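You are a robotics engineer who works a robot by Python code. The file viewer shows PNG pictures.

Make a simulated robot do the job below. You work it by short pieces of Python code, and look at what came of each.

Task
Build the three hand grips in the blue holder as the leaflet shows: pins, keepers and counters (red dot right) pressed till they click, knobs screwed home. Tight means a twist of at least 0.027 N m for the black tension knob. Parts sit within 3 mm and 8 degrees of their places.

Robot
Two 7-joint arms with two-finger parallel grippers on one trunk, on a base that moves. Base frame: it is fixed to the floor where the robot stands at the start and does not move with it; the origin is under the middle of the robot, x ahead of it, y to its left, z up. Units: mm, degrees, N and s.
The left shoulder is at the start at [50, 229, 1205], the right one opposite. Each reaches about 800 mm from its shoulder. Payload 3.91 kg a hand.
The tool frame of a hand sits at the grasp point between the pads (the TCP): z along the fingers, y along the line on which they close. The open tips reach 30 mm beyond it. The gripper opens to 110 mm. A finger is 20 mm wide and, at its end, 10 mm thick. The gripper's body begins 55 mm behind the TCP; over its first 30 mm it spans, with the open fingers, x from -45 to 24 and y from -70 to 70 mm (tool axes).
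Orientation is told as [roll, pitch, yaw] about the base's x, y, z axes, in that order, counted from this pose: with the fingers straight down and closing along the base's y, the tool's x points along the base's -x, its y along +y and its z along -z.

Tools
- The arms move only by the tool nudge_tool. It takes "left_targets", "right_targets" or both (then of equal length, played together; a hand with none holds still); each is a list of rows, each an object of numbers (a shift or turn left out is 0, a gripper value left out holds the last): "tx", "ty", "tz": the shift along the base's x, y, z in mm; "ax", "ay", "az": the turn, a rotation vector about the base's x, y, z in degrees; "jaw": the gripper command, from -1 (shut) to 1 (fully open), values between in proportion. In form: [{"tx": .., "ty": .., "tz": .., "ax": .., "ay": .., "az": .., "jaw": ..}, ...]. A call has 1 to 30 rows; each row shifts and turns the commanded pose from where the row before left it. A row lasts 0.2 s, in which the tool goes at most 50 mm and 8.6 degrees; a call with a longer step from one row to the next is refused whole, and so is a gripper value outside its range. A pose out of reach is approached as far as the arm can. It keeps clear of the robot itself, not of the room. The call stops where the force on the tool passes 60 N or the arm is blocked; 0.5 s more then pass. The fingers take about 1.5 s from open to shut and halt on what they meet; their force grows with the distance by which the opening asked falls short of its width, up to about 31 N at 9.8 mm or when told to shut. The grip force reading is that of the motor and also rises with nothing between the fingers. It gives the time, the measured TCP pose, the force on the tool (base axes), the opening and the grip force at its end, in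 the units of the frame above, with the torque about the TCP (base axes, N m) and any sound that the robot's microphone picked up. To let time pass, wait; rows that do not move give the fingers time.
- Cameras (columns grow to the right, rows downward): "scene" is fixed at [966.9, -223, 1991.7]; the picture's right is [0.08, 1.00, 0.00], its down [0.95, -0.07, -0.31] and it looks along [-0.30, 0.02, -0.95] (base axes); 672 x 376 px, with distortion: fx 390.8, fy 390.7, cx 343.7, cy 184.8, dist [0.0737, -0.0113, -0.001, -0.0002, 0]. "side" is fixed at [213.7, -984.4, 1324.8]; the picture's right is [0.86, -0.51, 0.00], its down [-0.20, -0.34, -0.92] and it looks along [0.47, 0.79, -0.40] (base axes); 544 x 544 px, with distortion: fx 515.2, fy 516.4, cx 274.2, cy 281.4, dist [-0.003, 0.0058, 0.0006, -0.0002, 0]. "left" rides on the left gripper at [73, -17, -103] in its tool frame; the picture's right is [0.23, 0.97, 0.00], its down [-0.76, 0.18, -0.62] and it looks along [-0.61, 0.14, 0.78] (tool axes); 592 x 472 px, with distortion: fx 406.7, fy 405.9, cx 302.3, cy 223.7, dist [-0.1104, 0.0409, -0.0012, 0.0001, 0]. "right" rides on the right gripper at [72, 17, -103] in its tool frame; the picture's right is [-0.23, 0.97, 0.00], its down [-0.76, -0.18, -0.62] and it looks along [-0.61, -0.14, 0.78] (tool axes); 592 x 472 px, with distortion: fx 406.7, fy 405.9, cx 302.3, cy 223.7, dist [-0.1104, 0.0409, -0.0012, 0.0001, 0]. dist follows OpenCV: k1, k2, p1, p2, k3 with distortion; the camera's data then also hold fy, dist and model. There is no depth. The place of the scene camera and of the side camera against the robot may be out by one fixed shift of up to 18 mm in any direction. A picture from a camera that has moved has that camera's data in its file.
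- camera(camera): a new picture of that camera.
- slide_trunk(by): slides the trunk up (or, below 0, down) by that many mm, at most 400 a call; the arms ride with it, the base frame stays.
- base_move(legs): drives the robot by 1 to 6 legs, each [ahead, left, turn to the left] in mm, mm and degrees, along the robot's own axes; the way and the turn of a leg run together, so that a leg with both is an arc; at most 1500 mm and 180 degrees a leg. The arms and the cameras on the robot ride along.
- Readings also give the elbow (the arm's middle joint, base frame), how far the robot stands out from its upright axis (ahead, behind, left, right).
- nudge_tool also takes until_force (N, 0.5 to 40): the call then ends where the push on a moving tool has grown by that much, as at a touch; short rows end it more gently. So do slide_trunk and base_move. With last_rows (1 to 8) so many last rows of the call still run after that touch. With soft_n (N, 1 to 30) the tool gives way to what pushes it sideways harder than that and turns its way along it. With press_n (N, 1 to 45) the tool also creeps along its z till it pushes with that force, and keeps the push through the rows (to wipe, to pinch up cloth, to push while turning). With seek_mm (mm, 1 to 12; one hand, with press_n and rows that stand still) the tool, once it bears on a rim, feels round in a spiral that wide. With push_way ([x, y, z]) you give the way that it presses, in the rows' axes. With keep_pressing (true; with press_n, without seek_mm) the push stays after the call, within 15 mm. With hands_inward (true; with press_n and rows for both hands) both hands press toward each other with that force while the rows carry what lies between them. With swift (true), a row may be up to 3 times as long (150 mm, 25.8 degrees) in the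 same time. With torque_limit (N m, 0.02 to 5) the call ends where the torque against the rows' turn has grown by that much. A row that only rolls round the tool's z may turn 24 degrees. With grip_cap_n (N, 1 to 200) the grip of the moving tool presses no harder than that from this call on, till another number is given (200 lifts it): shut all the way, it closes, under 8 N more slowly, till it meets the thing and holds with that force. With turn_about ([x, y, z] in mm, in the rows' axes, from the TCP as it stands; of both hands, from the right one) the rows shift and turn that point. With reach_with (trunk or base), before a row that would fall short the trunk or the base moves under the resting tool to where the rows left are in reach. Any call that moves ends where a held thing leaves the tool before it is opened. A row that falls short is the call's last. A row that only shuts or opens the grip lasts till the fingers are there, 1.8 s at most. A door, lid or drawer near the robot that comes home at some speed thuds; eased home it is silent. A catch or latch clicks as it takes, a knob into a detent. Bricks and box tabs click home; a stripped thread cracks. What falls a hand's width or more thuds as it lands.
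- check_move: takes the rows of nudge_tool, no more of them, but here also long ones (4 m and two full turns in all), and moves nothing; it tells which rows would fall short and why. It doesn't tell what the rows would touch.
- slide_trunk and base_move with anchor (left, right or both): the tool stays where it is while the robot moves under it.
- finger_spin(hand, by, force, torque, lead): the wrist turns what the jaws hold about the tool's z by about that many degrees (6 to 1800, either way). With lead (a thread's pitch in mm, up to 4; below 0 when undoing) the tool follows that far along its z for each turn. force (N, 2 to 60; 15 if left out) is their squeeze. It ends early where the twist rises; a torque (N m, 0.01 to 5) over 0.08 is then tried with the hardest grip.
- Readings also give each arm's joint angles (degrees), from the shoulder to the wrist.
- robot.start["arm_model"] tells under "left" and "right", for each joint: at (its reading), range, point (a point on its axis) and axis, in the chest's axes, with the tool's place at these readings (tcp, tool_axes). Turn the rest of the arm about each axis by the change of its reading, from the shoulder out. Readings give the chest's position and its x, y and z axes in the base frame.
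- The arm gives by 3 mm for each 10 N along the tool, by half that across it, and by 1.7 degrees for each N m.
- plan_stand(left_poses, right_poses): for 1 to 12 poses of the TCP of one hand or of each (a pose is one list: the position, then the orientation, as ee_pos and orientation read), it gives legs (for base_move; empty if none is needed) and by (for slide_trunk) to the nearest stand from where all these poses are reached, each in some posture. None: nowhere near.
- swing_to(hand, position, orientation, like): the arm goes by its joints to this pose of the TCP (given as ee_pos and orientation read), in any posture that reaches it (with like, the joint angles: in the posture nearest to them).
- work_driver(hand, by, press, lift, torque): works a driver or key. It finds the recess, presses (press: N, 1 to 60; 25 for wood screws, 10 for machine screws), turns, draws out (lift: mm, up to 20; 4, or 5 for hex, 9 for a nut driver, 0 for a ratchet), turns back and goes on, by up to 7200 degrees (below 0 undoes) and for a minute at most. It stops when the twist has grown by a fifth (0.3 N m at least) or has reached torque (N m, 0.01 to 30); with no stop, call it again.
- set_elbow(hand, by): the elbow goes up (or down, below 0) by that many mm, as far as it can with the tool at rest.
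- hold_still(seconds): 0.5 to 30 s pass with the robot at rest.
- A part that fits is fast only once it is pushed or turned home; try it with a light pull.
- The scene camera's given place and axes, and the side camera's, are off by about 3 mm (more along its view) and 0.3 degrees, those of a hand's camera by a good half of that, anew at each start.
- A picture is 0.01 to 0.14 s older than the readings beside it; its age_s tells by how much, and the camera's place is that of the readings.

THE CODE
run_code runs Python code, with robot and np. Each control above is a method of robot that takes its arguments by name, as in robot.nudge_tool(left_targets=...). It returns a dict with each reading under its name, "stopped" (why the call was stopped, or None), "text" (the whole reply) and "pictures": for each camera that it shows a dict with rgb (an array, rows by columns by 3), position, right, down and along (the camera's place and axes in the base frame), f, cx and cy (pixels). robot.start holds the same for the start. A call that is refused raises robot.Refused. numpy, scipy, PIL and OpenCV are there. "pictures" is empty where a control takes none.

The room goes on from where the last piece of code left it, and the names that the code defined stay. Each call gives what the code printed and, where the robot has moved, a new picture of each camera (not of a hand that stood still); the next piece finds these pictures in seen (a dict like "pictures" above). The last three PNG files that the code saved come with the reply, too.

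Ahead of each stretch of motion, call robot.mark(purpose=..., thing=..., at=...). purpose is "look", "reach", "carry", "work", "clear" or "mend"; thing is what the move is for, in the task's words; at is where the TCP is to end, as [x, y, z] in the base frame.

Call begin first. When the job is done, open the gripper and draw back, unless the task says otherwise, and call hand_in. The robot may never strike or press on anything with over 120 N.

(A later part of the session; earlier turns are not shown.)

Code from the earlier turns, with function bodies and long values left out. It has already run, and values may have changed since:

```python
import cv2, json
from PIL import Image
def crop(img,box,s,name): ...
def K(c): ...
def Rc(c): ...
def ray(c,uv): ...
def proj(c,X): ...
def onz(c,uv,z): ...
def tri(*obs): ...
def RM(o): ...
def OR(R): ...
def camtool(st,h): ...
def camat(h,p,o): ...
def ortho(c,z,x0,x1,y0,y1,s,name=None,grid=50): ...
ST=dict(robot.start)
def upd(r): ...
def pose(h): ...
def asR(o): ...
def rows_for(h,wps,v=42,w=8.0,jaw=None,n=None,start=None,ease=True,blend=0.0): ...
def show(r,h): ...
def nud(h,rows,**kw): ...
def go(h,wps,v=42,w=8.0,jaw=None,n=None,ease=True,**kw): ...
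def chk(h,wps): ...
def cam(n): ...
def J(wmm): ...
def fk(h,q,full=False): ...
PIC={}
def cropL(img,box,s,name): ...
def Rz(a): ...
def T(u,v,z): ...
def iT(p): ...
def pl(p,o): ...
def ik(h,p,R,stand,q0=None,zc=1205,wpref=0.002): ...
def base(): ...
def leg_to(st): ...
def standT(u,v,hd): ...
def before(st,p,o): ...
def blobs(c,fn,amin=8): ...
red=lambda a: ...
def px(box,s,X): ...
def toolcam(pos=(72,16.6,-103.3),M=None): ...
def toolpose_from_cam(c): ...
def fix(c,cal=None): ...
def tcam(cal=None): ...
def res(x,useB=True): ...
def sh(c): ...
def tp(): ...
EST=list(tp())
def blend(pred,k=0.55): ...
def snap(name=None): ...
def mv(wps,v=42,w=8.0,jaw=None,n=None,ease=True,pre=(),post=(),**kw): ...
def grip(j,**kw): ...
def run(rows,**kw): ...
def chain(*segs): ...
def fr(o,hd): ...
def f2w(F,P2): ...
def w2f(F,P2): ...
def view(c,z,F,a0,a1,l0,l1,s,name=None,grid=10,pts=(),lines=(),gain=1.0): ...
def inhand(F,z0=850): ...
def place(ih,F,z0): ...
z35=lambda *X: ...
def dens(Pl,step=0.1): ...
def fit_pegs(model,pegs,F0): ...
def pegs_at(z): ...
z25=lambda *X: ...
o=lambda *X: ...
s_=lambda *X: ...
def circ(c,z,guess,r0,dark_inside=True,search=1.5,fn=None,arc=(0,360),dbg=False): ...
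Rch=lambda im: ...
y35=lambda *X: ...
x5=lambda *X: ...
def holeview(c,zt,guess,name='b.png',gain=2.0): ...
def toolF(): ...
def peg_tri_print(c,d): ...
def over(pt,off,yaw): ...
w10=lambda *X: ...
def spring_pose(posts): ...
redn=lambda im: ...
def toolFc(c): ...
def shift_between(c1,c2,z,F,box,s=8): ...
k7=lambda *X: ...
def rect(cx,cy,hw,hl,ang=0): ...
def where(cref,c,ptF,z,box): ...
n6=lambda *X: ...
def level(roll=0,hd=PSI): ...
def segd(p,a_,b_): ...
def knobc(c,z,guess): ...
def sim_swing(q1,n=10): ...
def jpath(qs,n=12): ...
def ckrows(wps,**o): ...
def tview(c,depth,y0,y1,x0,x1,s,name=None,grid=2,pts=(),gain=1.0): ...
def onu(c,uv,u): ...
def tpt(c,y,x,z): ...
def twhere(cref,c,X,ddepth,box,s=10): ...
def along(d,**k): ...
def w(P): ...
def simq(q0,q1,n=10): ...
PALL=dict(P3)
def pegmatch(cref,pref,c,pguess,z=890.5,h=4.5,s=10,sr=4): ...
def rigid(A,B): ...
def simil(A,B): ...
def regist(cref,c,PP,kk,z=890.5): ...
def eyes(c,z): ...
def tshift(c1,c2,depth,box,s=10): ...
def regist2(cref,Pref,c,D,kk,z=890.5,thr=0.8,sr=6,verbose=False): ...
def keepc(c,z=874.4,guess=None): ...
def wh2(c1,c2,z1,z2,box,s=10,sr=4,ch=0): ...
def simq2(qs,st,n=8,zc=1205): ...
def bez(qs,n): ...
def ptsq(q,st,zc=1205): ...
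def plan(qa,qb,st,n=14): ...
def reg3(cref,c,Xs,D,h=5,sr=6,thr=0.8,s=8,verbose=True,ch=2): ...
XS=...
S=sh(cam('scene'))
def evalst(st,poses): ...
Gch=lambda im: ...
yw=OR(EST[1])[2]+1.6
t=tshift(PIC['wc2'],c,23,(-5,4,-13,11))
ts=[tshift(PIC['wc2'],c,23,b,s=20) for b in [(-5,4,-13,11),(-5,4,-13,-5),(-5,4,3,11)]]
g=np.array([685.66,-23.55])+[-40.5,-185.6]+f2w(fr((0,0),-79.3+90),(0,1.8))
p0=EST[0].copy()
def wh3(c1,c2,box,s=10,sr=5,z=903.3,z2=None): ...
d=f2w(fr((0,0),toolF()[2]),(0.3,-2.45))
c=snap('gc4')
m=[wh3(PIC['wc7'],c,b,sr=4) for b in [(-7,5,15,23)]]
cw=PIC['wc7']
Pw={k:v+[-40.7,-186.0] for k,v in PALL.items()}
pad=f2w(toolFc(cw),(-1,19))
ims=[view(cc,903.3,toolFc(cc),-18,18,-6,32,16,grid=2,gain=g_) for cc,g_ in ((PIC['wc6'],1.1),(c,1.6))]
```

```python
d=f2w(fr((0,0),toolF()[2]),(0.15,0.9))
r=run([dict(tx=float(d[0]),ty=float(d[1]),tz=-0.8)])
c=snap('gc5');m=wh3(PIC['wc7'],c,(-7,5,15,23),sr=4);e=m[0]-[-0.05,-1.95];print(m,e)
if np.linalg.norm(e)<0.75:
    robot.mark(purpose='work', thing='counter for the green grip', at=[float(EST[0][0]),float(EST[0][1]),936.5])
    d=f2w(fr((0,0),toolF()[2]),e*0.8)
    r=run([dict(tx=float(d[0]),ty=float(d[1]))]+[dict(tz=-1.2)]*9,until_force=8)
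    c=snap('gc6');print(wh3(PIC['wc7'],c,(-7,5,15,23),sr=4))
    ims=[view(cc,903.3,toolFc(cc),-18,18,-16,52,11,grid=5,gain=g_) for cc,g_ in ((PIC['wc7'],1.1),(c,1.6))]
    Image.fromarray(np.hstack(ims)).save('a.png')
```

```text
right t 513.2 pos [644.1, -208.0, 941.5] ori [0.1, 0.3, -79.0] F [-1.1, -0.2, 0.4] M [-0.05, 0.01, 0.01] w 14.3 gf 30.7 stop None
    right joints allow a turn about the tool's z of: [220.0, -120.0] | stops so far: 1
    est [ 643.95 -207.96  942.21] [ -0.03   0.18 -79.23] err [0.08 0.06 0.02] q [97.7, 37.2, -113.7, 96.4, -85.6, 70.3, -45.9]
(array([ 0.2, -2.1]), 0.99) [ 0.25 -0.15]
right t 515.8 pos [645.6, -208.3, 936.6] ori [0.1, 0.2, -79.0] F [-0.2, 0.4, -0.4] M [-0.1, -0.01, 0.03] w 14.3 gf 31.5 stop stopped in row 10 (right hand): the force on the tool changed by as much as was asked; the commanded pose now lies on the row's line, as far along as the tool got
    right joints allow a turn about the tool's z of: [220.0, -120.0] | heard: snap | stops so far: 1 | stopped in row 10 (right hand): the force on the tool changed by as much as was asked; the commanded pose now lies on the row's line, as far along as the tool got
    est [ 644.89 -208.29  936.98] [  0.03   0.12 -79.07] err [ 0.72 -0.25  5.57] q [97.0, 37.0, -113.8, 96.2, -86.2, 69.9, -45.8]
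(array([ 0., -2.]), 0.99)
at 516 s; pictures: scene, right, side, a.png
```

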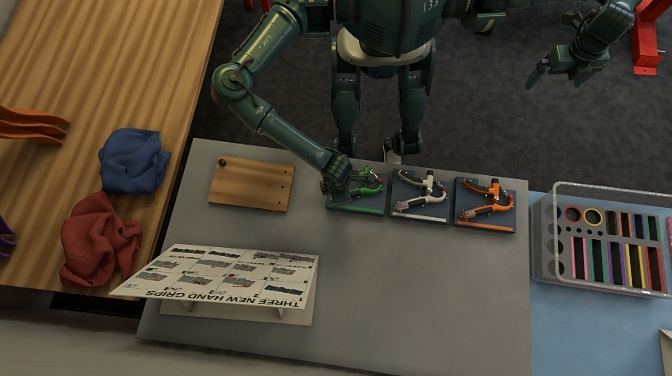

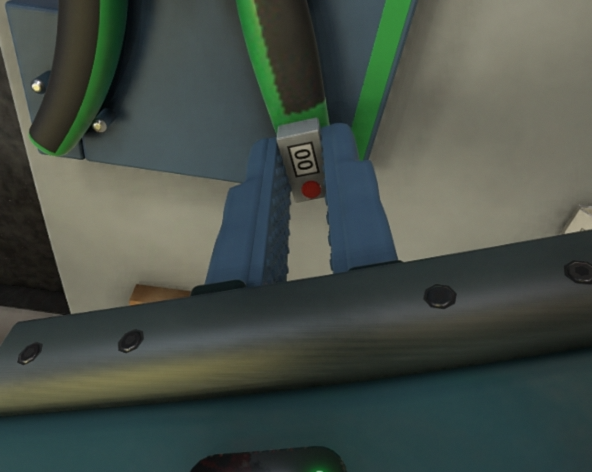

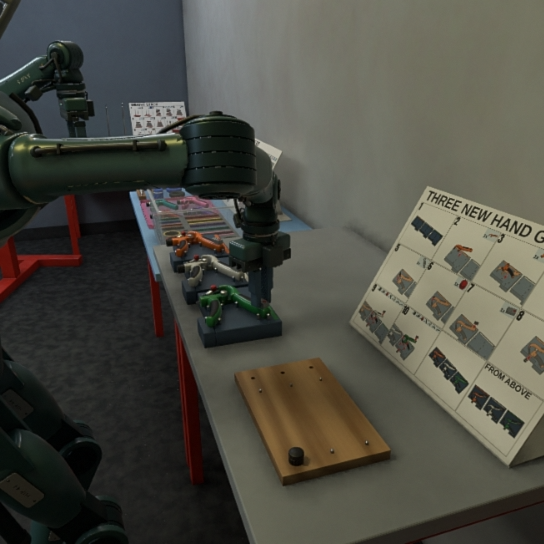

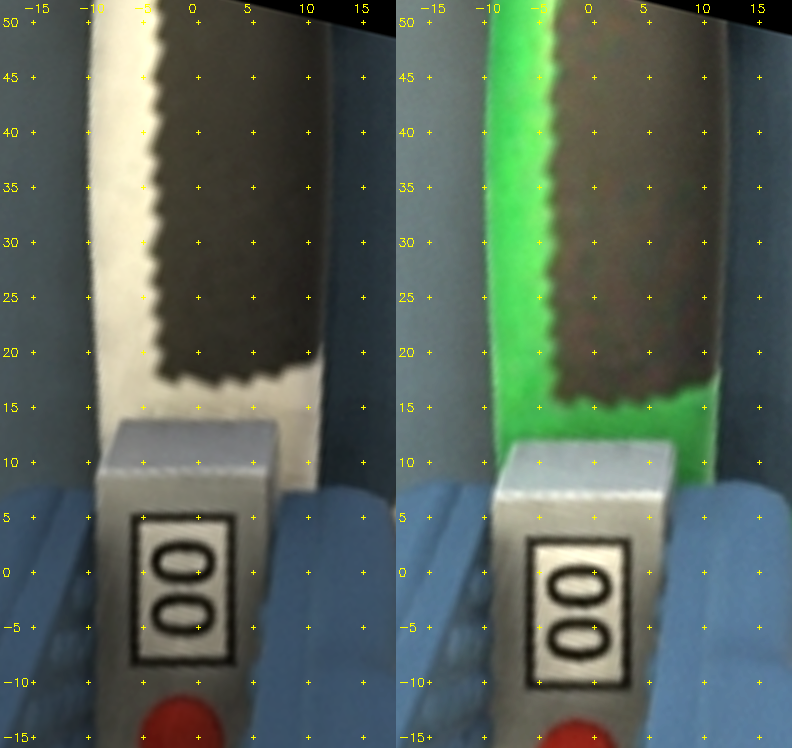

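```python
robot.mark(purpose='clear', thing='counter for the green grip', at=[645,-208,965])
r=grip(J(24));c=snap('gc7')
g=np.array([499.3,-554.6])
robot.mark(purpose='reach', thing='black tension knob for the green grip', at=[float(g[0]),float(g[1]),900.8])
p0=EST[0].copy()
r=mv([(p0+[0,0,22],None,J(24)),(p0+[-15,-35,32],[0,0,-90],J(24)),(np.r_[g+[15,35],953],[0,0,176],J(32)),(np.r_[g,930],[0,0,167.9],J(32))],post=[{}])
c=snap('gn0');k=knobc(c,879.4,f2w(toolFc(c),(0,0)));ko=w2f(toolFc(c),k[0]);print(ko,k[1:])
if np.linalg.norm(ko)<4 and k[2]<0.12:
    g=f2w(toolF(),ko-[0,-0.2])
    r=mv([(np.r_[g,914],[0,0,167.9]),(np.r_[g,900.8],[0,0,167.9])],v=12,jaw=J(30))
    c=snap('gn1');k=knobc(c,879.4,f2w(toolFc(c),(0,0)));ko=w2f(toolFc(c),k[0]);print(ko,k[1:])
ims=[view(cc,879.4,toolFc(cc),-25,25,-25,25,12,grid=5,pts=[(0,0,9.5)],gain=1.5) for cc in (PIC['wn2'],c)]
Image.fromarray(np.hstack(ims)).save('a.png')
print([np.round(iT(onz(S,uv,z))) for uv in ([222,0],[192,130]) for z in (750,850)])
```

```text
right t 516.3 pos [643.2, -209.1, 936.5] ori [0.1, 0.2, -79.0] F [0.3, 0.0, 0.7] M [0.0, 0.02, -0.02] w 24.4 gf 0.0 stop None
    right joints allow a turn about the tool's z of: [220.0, -120.0] | stops so far: 1
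right t 520.0 pos [499.0, -554.8, 930.8] ori [-0.2, 0.0, 167.7] F [-0.9, 0.6, -0.6] M [0.0, 0.0, 0.0] w 32.3 gf 0.1 stop None
    right joints allow a turn about the tool's z of: [150.0, -180.0] | stops so far: 1
    est [ 499.07 -555.08  930.51] [ -0.1   -0.02 167.82] err [-0.23 -0.48  0.51] q [101.0, 93.1, -115.5, 99.0, -92.8, 75.7, 16.7]
[-1.28  0.62] (np.float64(9.600780520632288), 0.03239512829142566)
right t 521.2 pos [500.1, -553.4, 899.0] ori [0.2, -0.1, 167.7] F [0.0, 0.2, 0.6] M [-0.02, 0.0, 0.04] w 30.5 gf 0.0 stop None
    right joints allow a turn about the tool's z of: [150.0, -190.0] | stops so far: 1
    est [ 500.17 -553.76  899.88] [  0.07  -0.06 167.77] err [ 0.03  0.24 -0.92] q [97.3, 90.8, -118.0, 97.6, -93.2, 69.6, 17.6]
[0.84 0.35] (np.float64(9.603722861848896), 0.028373497123255653)
[array([ -88., -626.,  750.]), array([  -2., -576.,  850.]), array([ 464., -610.,  750.]), array([ 506., -562.,  850.])]
at 521 s; pictures: scene, right, side, a.png
```

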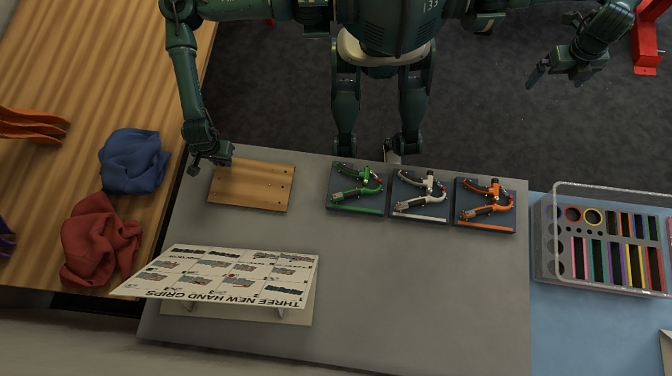

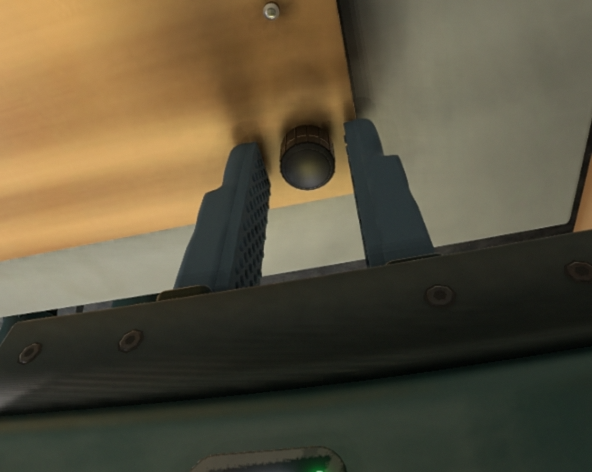

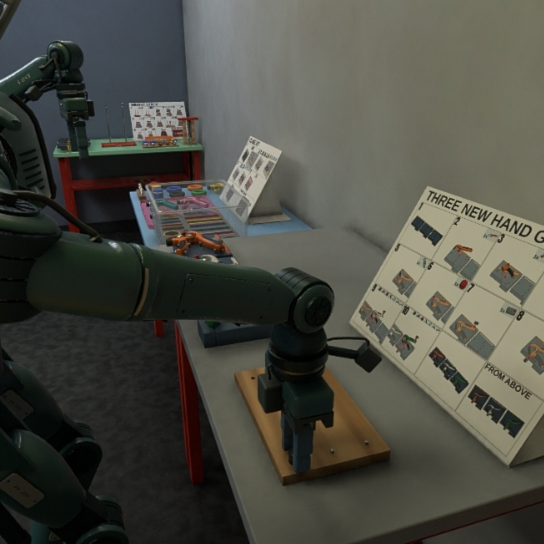

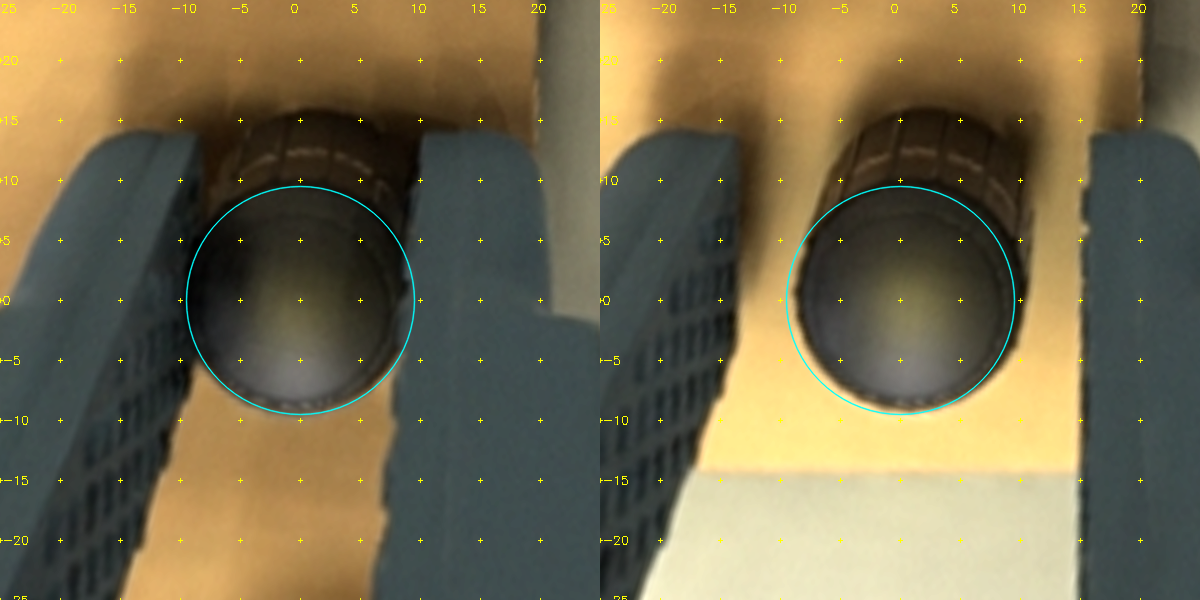

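```python
c=snap('gn1b');k=knobc(c,879.4,f2w(toolFc(c),(0,0)));ko=w2f(toolFc(c),k[0]);print(ko,k[1:],ST['time_s'],ST['right_grip_width'])
if np.linalg.norm(ko)<1.6 and k[2]<0.12 and ST['right_grip_width']>25:
    r=grip(-1);c=snap('gn2');print(tshift(PIC['wn2'],c,21,(-6,6,-11,17)))
    if 17<r['right_grip_width']<20.5:
        PGt=iT(np.r_[606.0,-122.2,0]);K3=standT(20,PGt[1]-87,28);print(PGt,K3,leg_to(K3))
        pre=T(490,PGt[1],896)
        robot.mark(purpose='carry', thing='black tension knob for the green grip', at=[float(x) for x in T(534,PGt[1],892)])
        r=mv([(EST[0]+[0,0,85],[0,0,167.9])])
        r=upd(robot.base_move(legs=[leg_to(K3)]));show(r,'right');print(base());EST[:]=list(tp())
        q0=np.array(ST['right_joint angles']);print(q0,iT(EST[0]))
        qA,e,_=ik('right',pre,level(),base(),q0=[2,10,-45,99,-80,-74,-94]);print(qA,e)
        Xp,f=plan(q0,qA,base());print(np.round(Xp),f)
        for q in bez([q0,Xp[0],Xp[1],qA],10):
            Pq=ptsq(q,base());print(np.round(q),*[np.round(x) for x in Pq[:4]])
        qs=bez([q0,Xp[0],Xp[1],qA],24);b=base();ch=np.array(ST['chest position'])
        wp=[(Rz(b[2])@fk('right',q)[0]+ch,Rz(b[2])@fk('right',q)[1]) for q in qs[2:-1]]+[(pre,level())]
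        rows,txt=ckrows(wp,v=36);print(len(rows),txt)
```

```text
[0.84 0.33] (np.float64(9.599451362796005), 0.0255590044166496) 521.2 30.5
right t 522.0 pos [500.1, -553.4, 899.0] ori [0.2, -0.1, 167.6] F [0.3, 0.1, -0.4] M [0.02, 0.03, 0.01] w 18.4 gf 30.5 stop None
    right joints allow a turn about the tool's z of: [150.0, -190.0] | stops so far: 1
(array([0.1, 0.2]), 0.95)
[618.15   7.54   0.  ] [np.float64(2.9001571946208102), np.float64(-81.8833727002045), 15.9] [-179.22734505278453, -44.69900170322248, 18.1]
right t 523.2 pos [500.8, -552.4, 986.0] ori [0.2, 0.2, 168.2] F [0.5, 0.8, 0.2] M [0.04, 0.0, -0.01] w 18.4 gf 30.5 stop None
    right joints allow a turn about the tool's z of: [150.0, -180.0] | stops so far: 1
    est [ 500.39 -553.29  985.33] [  0.07   0.1  168.04] err [0.2  0.36 0.87] q [102.7, 94.5, -106.7, 101.5, -92.1, 86.0, 16.9]
right t 525.0 pos [482.1, -490.2, 984.4] ori [0.3, 0.2, -173.6] F [0.7, 0.0, 0.3] M [0.0, 0.03, -0.02] w 18.4 gf 31.3 stop None
    stops so far: 1
[  3.2 -85.5  16.1]
[ 102.6   94.5 -106.8  101.3  -92.    85.8   16.8] [ 573.2  -378.24  985.  ]
[  2.52   9.54 -45.33  98.48 -80.52 -74.23 -93.55] 0.0004192929299154574
[[  46.  110.  -56.   96.  -60.   33.   -7.]
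 [  40.  112. -110.  172.  -32.  -94.  -52.]] 1018.1488297426534
[ 103.   94. -107.  101.  -92.   86.   17.] [ 574. -381.  951.] [ 646. -373. 1090.] [ 573. -380. 1177.] [ 317. -537. 1198.]
[ 87.  99. -95. 102. -83.  68.   9.] [ 592. -351.  950.] [ 644. -377. 1096.] [ 560. -407. 1166.] [ 296. -546. 1205.]
[ 74. 101. -87. 106. -74.  47.  -0.] [ 609. -306.  960.] [ 633. -360. 1106.] [ 539. -408. 1149.] [ 284. -551. 1217.]
[ 63. 102. -83. 112. -66.  24. -10.] [ 615. -253.  974.] [ 611. -331. 1110.] [ 513. -388. 1123.] [ 283. -551. 1228.]
[ 54. 101. -82. 119. -60.   1. -21.] [ 609. -203.  985.] [ 578. -299. 1106.] [ 481. -357. 1091.] [ 294. -546. 1230.]
[ 45.  96. -81. 126. -56. -21. -32.] [ 594. -164.  991.] [ 538. -268. 1095.] [ 443. -319. 1056.] [ 314. -538. 1216.]
[ 38.  88. -80. 130. -55. -42. -44.] [ 575. -132.  990.] [ 496. -236. 1078.] [ 405. -277. 1024.] [ 338. -523. 1183.]
[ 30.  76. -77. 131. -56. -58. -56.] [ 555. -100.  984.] [ 457. -198. 1058.] [ 369. -228.  993.] [ 358. -498. 1125.]
[ 22.  59. -72. 127. -60. -70. -69.] [538. -61. 975.] [ 422. -148. 1036.] [ 338. -165.  961.] [ 357. -453. 1044.]
[ 13.  37. -61. 116. -68. -76. -81.] [531. -21. 957.] [ 397.  -83. 1011.] [315. -83. 932.] [ 314. -382.  956.]
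[  3.  10. -45.  98. -81. -74. -94.] [526.   8. 896.] [387.  -8. 968.] [300.   8. 896.] [ 215. -281.  898.]
19 every row is in reach
at 525 s; pictures: scene, right, left, side
```

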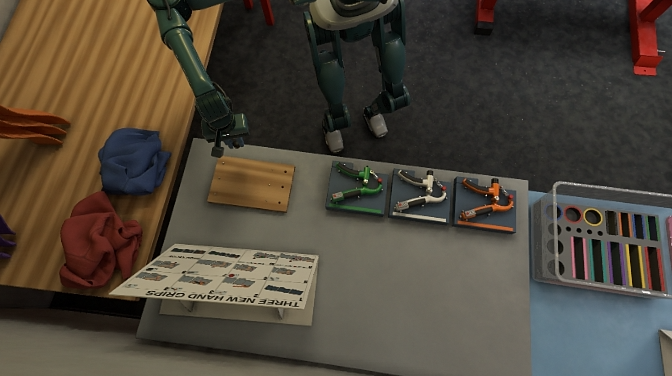

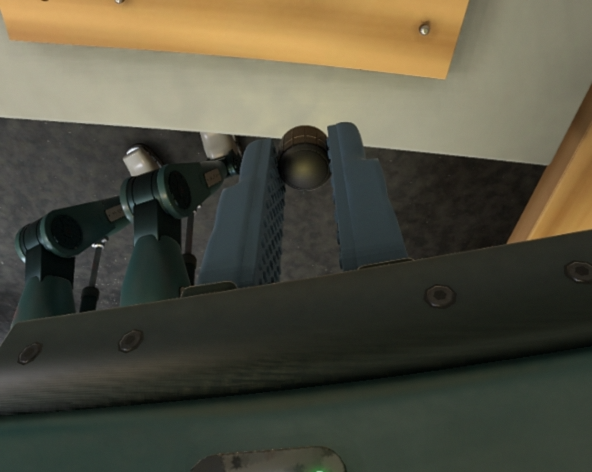

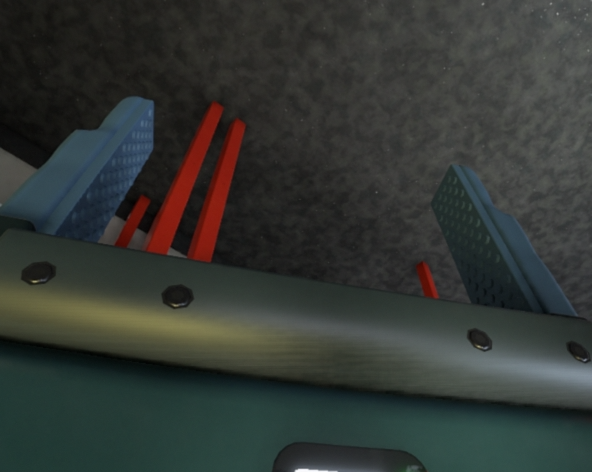

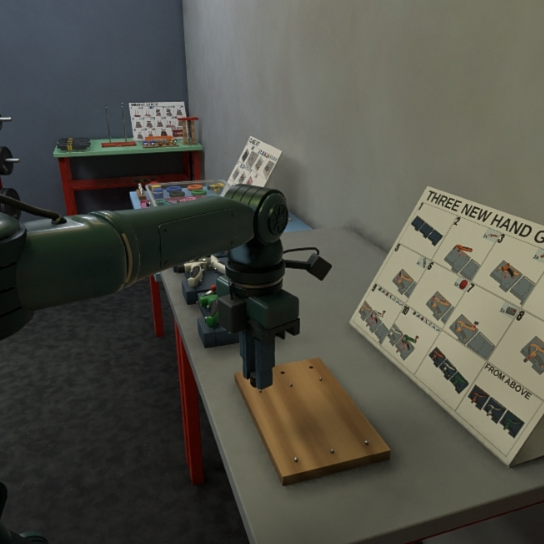

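```python
r=run(rows+[{}])
c=snap('gn3');print(iT(EST[0]),r['right_joint angles'])
DW3=PIC['wn3']['tp'][0]-w3n['tp'][0] if 'w3n' in globals() else None
w3n=reg3(PIC['kn4'],PIC['wn3'],XS,np.array([-41.3,-186.3,0]))
g3=reg3(w3n,c,XS,np.array([-81.5,-371.0,0]));print('white look',np.round(iT(w3n['tp'][0]),2),'green now',np.round(iT(g3['tp'][0]),2))
ims=[]
for cc,g_ in ((w3n,1.0),(g3,1.6)):
    dep=564.8-iT(cc['tp'][0])[0];q=cc['tp'][1].T@(T(564.8,387,893)-cc['tp'][0]);im=tview(cc,dep,q[1]-15,q[1]+15,q[0]-10,q[0]+20,20,grid=0,gain=g_)[0]
    for i in range(0,600,40): im[i,::4]=(255,255,0);im[::4,i]=(255,255,0)
    ims.append(im)
Image.fromarray(np.hstack(ims)).save('b.png')
```

```text
right t 530.8 pos [480.7, -94.1, 896.8] ori [-11.7, 89.8, 156.1] F [-0.3, 0.3, 0.2] M [-0.03, 0.02, 0.03] w 18.4 gf 31.3 stop None
    right joints allow a turn about the tool's z of: [260.0, -100.0] | stops so far: 1
    est [480.76 -95.01 896.88] [ -7.68  89.88 160.22] err [0.06 0.32 0.88] q [24.6, 22.5, -73.6, 99.1, -59.3, -98.0, -85.3]
[489.99   7.87 896.88] [24.6, 22.5, -73.6, 99.1, -59.3, -98.0, -85.3]
  n 7 res px [0.3 0.2 0.3 0.3 0.5 0.  0. ]
  n 8 res px [0.5 0.2 0.  0.2 0.  0.7 0.3 0.5]
white look [490.64 385.97 898.44] green now [492.51 387.68 896.97]
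at 531 s; pictures: scene, right, side, b.png
```

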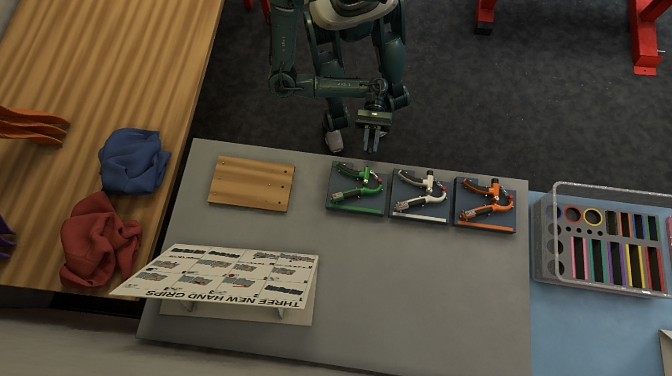

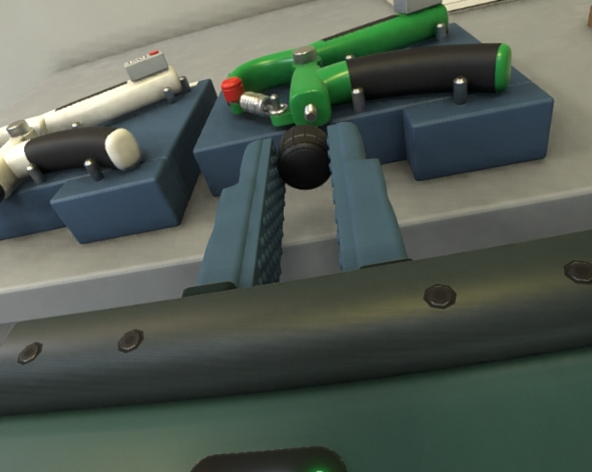

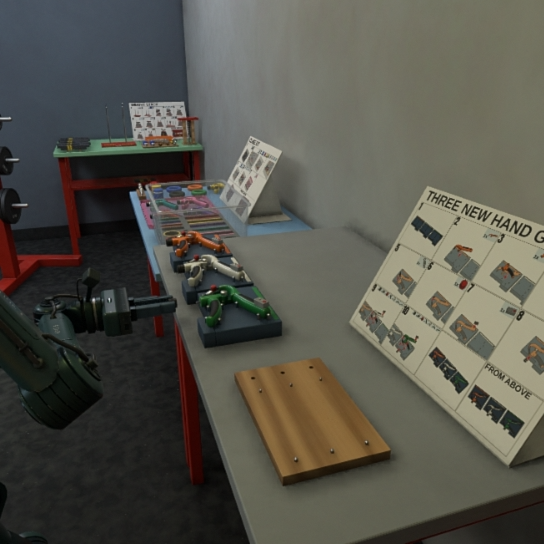

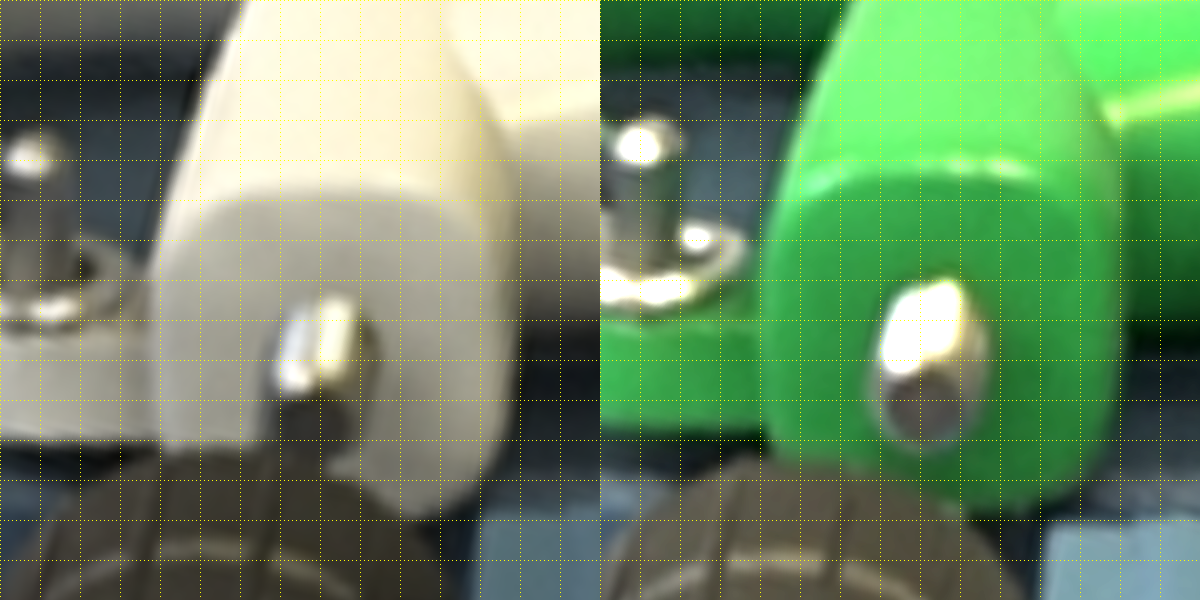

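```python
TGk=np.array([523.3,385.9,892.85]);dl=TGk-iT(g3['tp'][0]);print(dl)
p0=EST[0].copy()
r=mv([(p0+T(dl[0]*0.5,dl[1],dl[2]),level()),(p0+T(*dl),level())],v=12,post=[{}])
c=snap('gn4');DGH=c['tp'][0]-T(*TGk)
g4=reg3(g3,c,XS,DGH);print('via the green look',np.round(iT(g4['tp'][0]),2))
ims=[tview(cc,50,-22,22,-8,26,14,grid=2,gain=g_)[0] for cc,g_ in ((PIC['kn5'],1.0),(c,1.4))]
Image.fromarray(np.hstack(ims)).save('b.png')
```

```text
[30.79 -1.78 -4.12]
right t 532.1 pos [510.6, -103.3, 893.7] ori [-39.8, 89.8, 128.1] F [0.0, 0.5, 0.7] M [0.02, 0.0, -0.01] w 18.4 gf 31.1 stop None
    right joints allow a turn about the tool's z of: [260.0, -110.0] | stops so far: 1
    est [ 510.48 -103.3   893.17] [-34.46  89.87 133.47] err [-0.01 -0.09  0.41] q [26.2, 23.7, -71.7, 96.0, -57.0, -94.0, -83.2]
  n 10 res px [0.3 0.3 0.2 0.5 0.3 0.3 0.8 8.9 0.8 0.3]
via the green look [522.36 385.77 893.17]
at 532 s; pictures: scene, right, side, b.png
```

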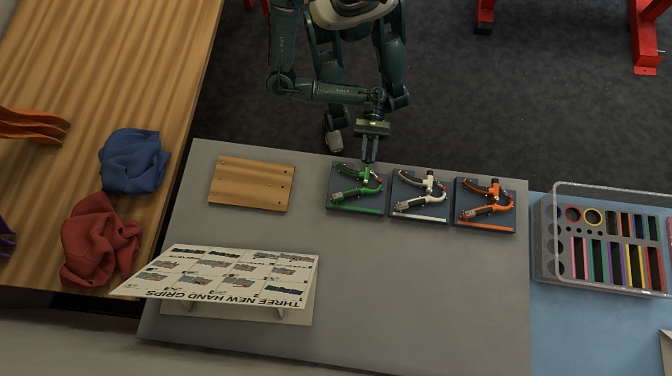

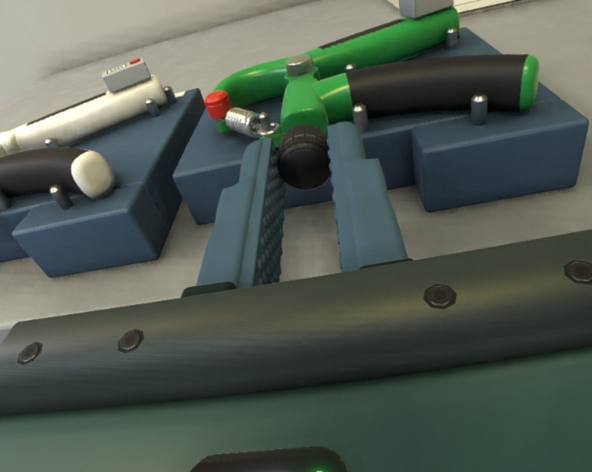

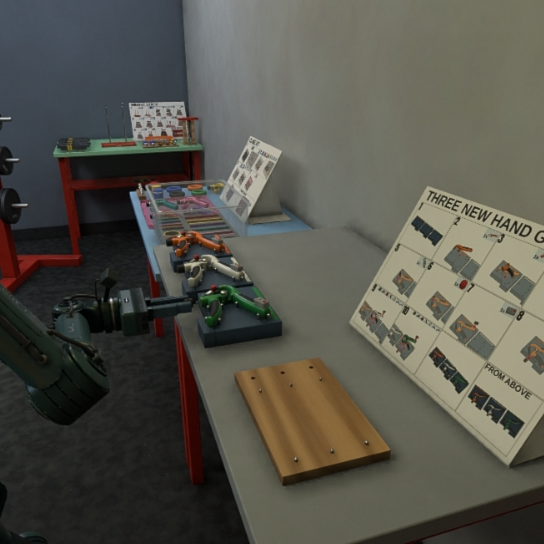

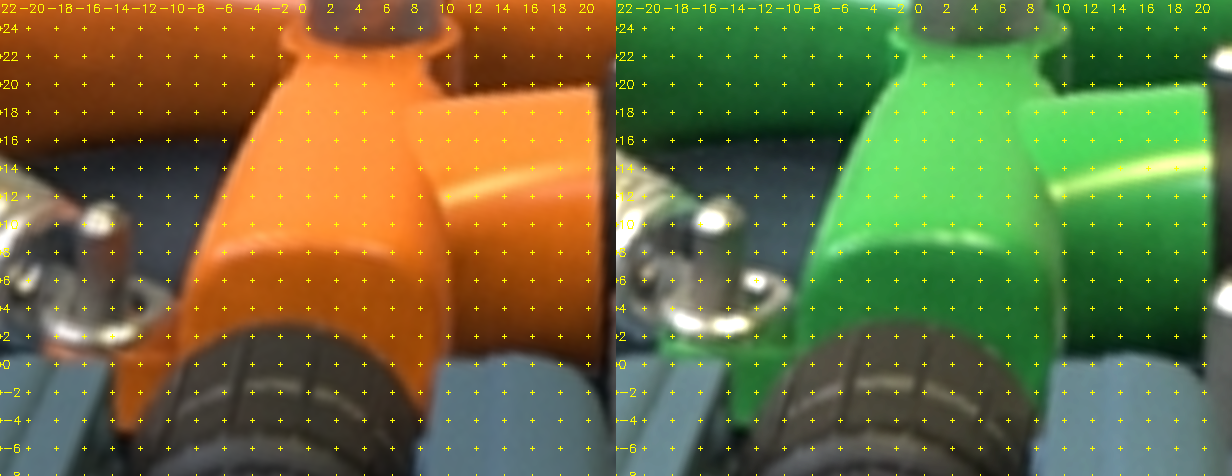

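```python
u0=iT(EST[0])[0]
robot.mark(purpose='work', thing='black tension knob for the green grip', at=[float(x) for x in EST[0]+T(15,0,-0.2)])
r=run([along(2,dz=-0.15)]+[along(2)]*2+[along(1.5)]*8,until_force=3)
c=snap('gn5');print('advance',iT(EST[0])[0]-u0)
g5=reg3(g4,c,XS,DGH);print(np.round(iT(g5['tp'][0]),2),np.round(iT(g5['tp'][0])-iT(g4['tp'][0]),2))
ims=[tview(cc,40,-22,22,-8,26,14,grid=2,gain=g_)[0] for cc,g_ in ((PIC['kn6'],1.0),(c,1.4))]
Image.fromarray(np.hstack(ims)).save('b.png')
```

```text
right t 534.6 pos [521.4, -104.2, 892.9] ori [-33.5, 89.8, 134.5] F [-0.4, 0.8, -0.3] M [-0.01, 0.02, -0.04] w 18.4 gf 30.7 stop stopped in row 10 (right hand): the force on the tool changed by as much as was asked; the commanded pose now lies on the row's line, as far along as the tool got
    right joints allow a turn about the tool's z of: [260.0, -120.0] | stops so far: 1 | stopped in row 10 (right hand): the force on the tool changed by as much as was asked; the commanded pose now lies on the row's line, as far along as the tool got
    est [ 521.69 -104.37  892.79] [-27.82  89.7  140.18] err [-6.41  2.61 -0.23] q [27.0, 23.9, -70.9, 94.7, -56.1, -92.5, -82.7]
advance 11.187331233700547
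  n 10 res px [ 0.5  0.6  0.8  1.4  0.2  0.6 19.5  0.6  0.5  0.2]
[534.26 386.05 893.08] [11.9   0.28 -0.09]
at 535 s; pictures: scene, right, side, b.png
```

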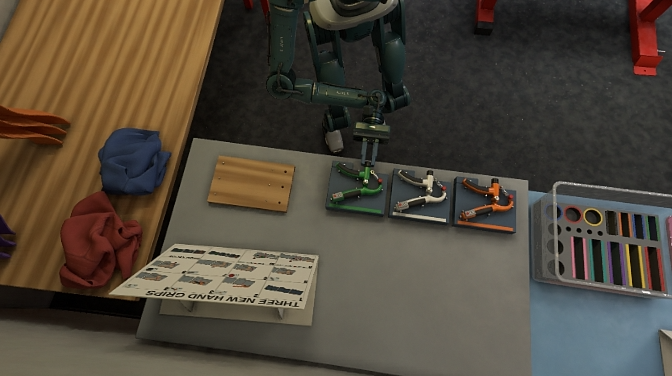

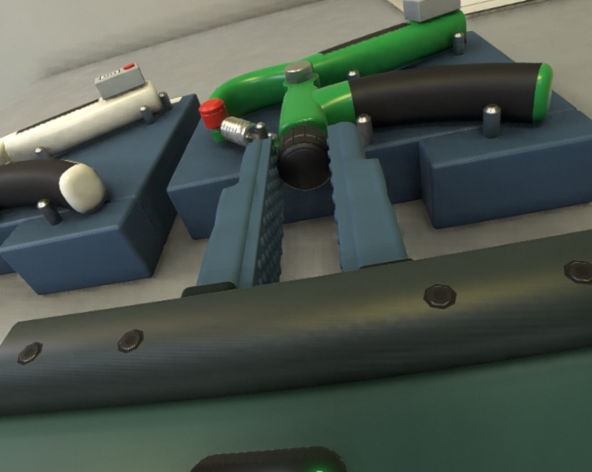

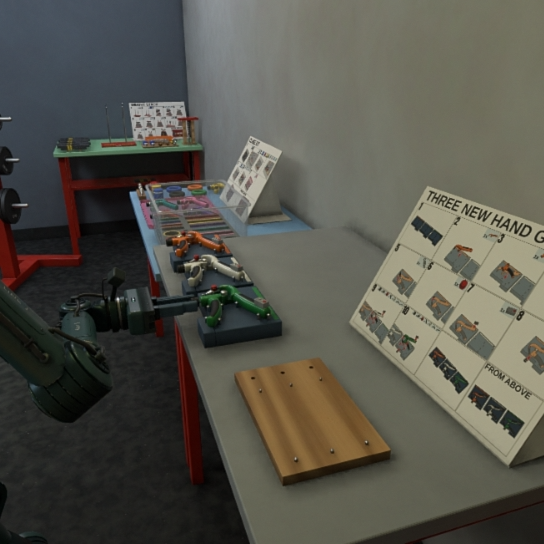

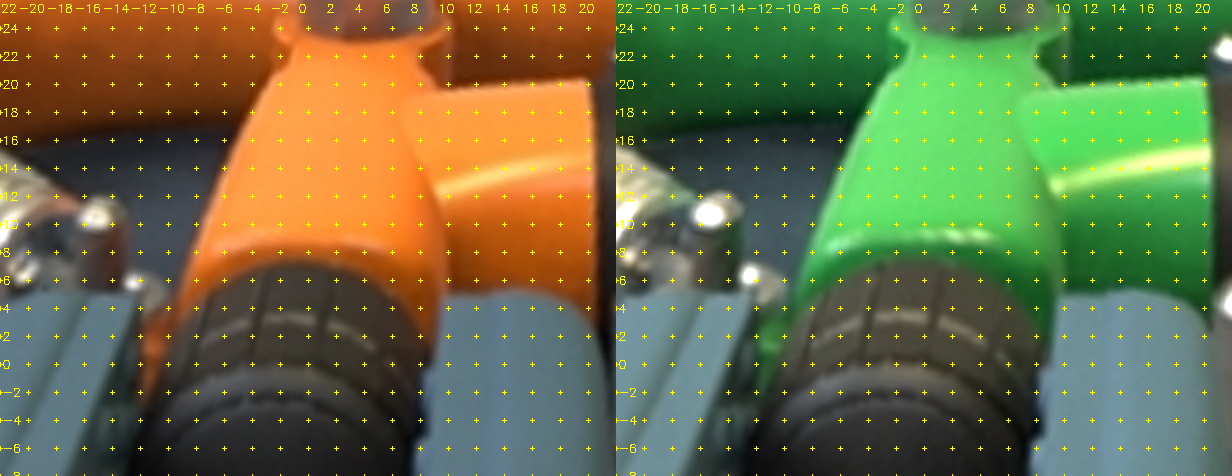

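```python
r=upd(robot.finger_spin(hand='right',by=1800,force=15,torque=0.04,lead=1.0))
print('\n'.join(l for l in r['text'].split('\n') if not l.startswith('left')))
EST[:]=list(tp());print(iT(EST[0]))
c=snap('gn6');cropL(c['rgb'],(230,50,400,220),5,'kd.png')
```

```text
time_s: 601.0
right_ee_pos: [524.3, -104.7, 896.1]
right_orientation: [89.1, -29.6, -101.6]
right_wrist_force: [-0.2, -0.2, 0.7]
right_mean force: [0.07, -0.01, -0.16]
right_moment: [-0.02, 0.02, -0.01]
right_grip_width: 30.8
right_grip_force: 0.1
right_joint angles: [1.5, 3.8, -32.8, 95.3, -82.6, -61.5, 144.9]
right_elbow: [141.1, -294.4, 893.0]
trunk travel left (down, up): [-423.0, 80.0]
robot x, y, heading: [2.7, -85.7, 16.1]
stands out: [531.0, 295.0, 602.0, 298.0]
chest position: [3.4, -83.7, 1203.2]
chest axes: [[0.9604, 0.2787, 0.0], [-0.2787, 0.9604, 0.0], [0.0, 0.0, 1.0]]
stops so far: 1
fingers rolled: 1320.0
strokes: 8
[533.72   7.6  895.16]
at 601 s; pictures: scene, right, side, kd.png
```

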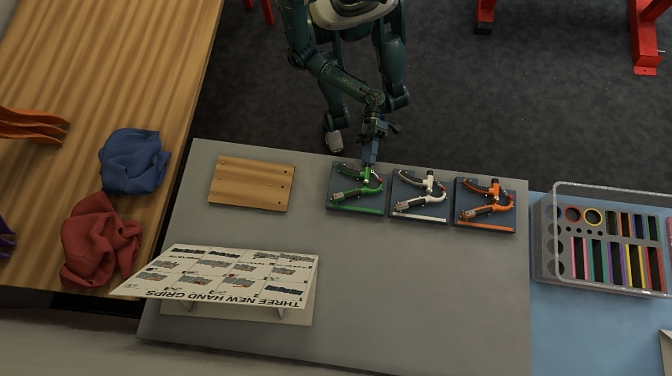

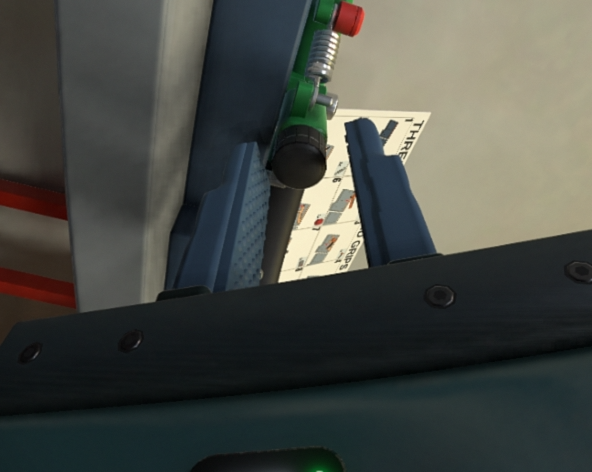

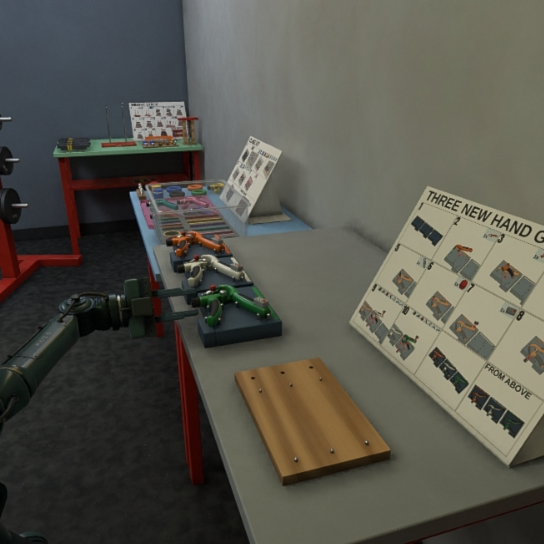

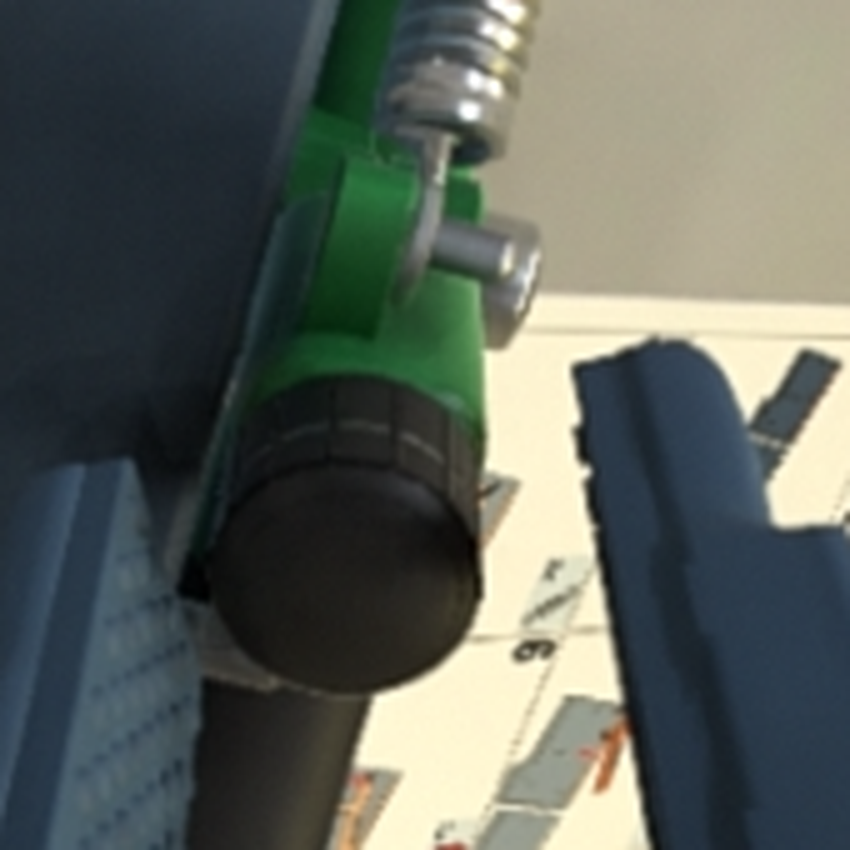

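```python
c=PIC['gn6']
def knob_t(c,depth=21.0):
    im,dcam=tview(c,depth,-16,16,-16,16,14,grid=2,pts=[(0,0,9.6)],gain=1.5)
    h=circ(dcam,-depth,(-1,-0.5),9.6,fn=Gch,arc=(265,375),search=2.5);return h,im
h,im=knob_t(c);print(h);Image.fromarray(im).save('a.png')
print(np.round(EST[1],2))
if h[2]<0.15 and abs(h[1]-9.6)<0.6 and np.linalg.norm(h[0])<3.5:
    d=EST[1]@np.array([h[0][1]*0.6,h[0][0],0]);print(d)
    r=run([dict(tx=float(d[0]),ty=float(d[1]),tz=float(d[2]))])
    c=snap('gn7');h2,_=knob_t(c);print(h2)
    r=upd(robot.finger_spin(hand='right',by=720,force=15,torque=0.04,lead=1.0))
    print('\n'.join(l for l in r['text'].split('\n') if not l.startswith('left')))
    EST[:]=list(tp());print(iT(EST[0]))
    c=snap('gn8');cropL(c['rgb'],(230,50,400,220),5,'kd.png')
```

```text
(array([-2.51,  1.72]), np.float64(10.32885270319203), 0.06914344339691603)
[[ 0.18  0.12  0.98]
 [ 0.85  0.48 -0.21]
 [-0.49  0.87 -0.01]]
at 601 s; pictures: a.png
```

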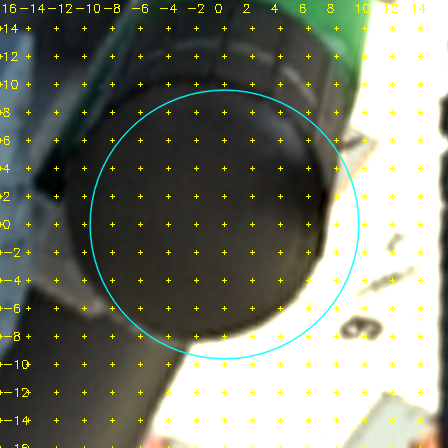

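```python
d=EST[1]@np.array([0.2,-1.9,0])
r=run([dict(tx=float(d[0]),ty=float(d[1]),tz=float(d[2]))])
c=snap('gn7');Image.fromarray(knob_t(c,22.5)[1]).save('a.png')
r=upd(robot.finger_spin(hand='right',by=720,force=15,torque=0.04,lead=1.0))
print('\n'.join(l for l in r['text'].split('\n') if not l.startswith('left')))
EST[:]=list(tp());print(iT(EST[0]))
c=snap('gn8');cropL(c['rgb'],(230,50,400,220),5,'kd.png')
```

```text
right t 601.7 pos [522.6, -104.3, 891.7] ori [89.1, -29.6, -101.6] F [-0.4, 0.6, 0.4] M [0.02, 0.01, -0.01] w 30.8 gf 0.0 stop None
    right joints allow a turn about the tool's z of: [20.0, -360.0] | stops so far: 1
    est [ 523.17 -104.6   892.64] [  89.08  -29.52 -101.64] err [-0.1   0.59 -0.76] q [1.5, 3.8, -32.9, 94.9, -82.9, -61.5, 145.5]
time_s: 624.7
right_ee_pos: [523.2, -105.8, 893.4]
right_orientation: [-89.2, -35.0, 77.6]
right_wrist_force: [-0.6, -0.7, -0.2]
right_mean force: [0.0, -0.02, 0.05]
right_moment: [-0.05, -0.01, 0.02]
right_grip_width: 30.7
right_grip_force: 0.0
right_joint angles: [23.6, 22.6, -66.0, 95.0, -58.7, -89.5, 39.9]
right_elbow: [262.4, -352.8, 936.2]
trunk travel left (down, up): [-422.0, 81.0]
robot x, y, heading: [2.7, -85.7, 16.1]
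stands out: [531.0, 295.0, 602.0, 399.0]
chest position: [3.4, -83.7, 1202.8]
chest axes: [[0.9604, 0.2787, 0.0], [-0.2787, 0.9604, 0.0], [0.0, 0.0, 1.0]]
stops so far: 1
fingers rolled: 111.0
strokes: 3
stopped: the twist at the wrist rose to the torque asked for
[533.42   6.7  893.08]
at 625 s; pictures: scene, right, side, a.png, kd.png
```

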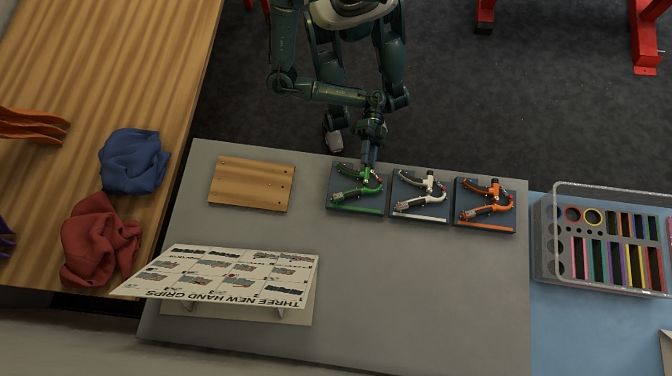

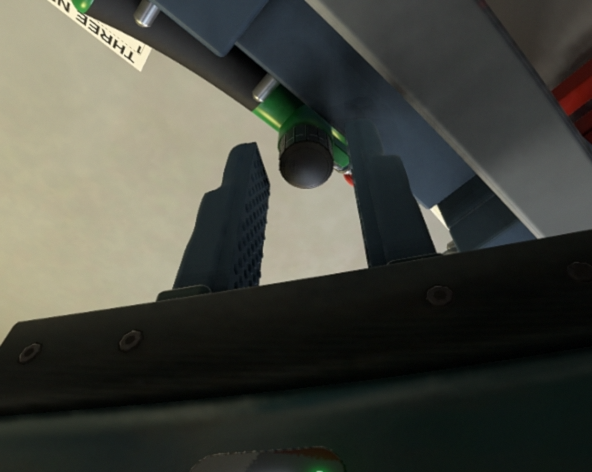

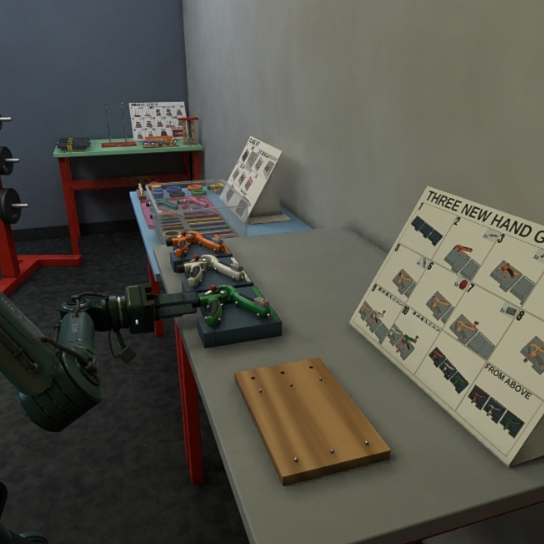

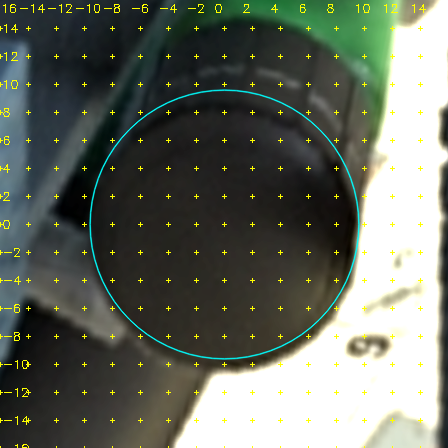

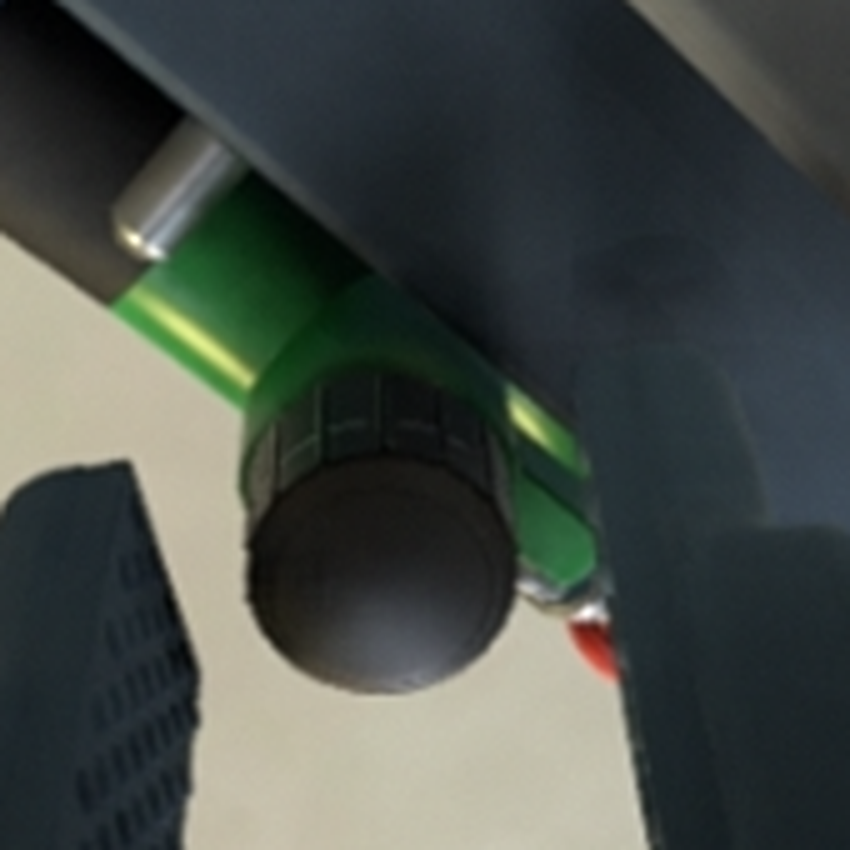

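```python
print(EST)
print(iT(EST[0]))
try:
    rows,txt = ckrows([(T(485,6.7,893),EST[1]),(T(430,6.7,950),EST[1])])
    print(len(rows)); print(txt)
except Exception as e:
    print('err',e)
```

```text
[array([ 522.97, -105.26,  893.08]), array([[-0.18,  0.11,  0.98],
       [-0.8 ,  0.56, -0.21],
       [-0.57, -0.82, -0.01]])]
[533.42   6.7  893.08]
5
every row is in reach
at 625 s; pictures: scene, side
```

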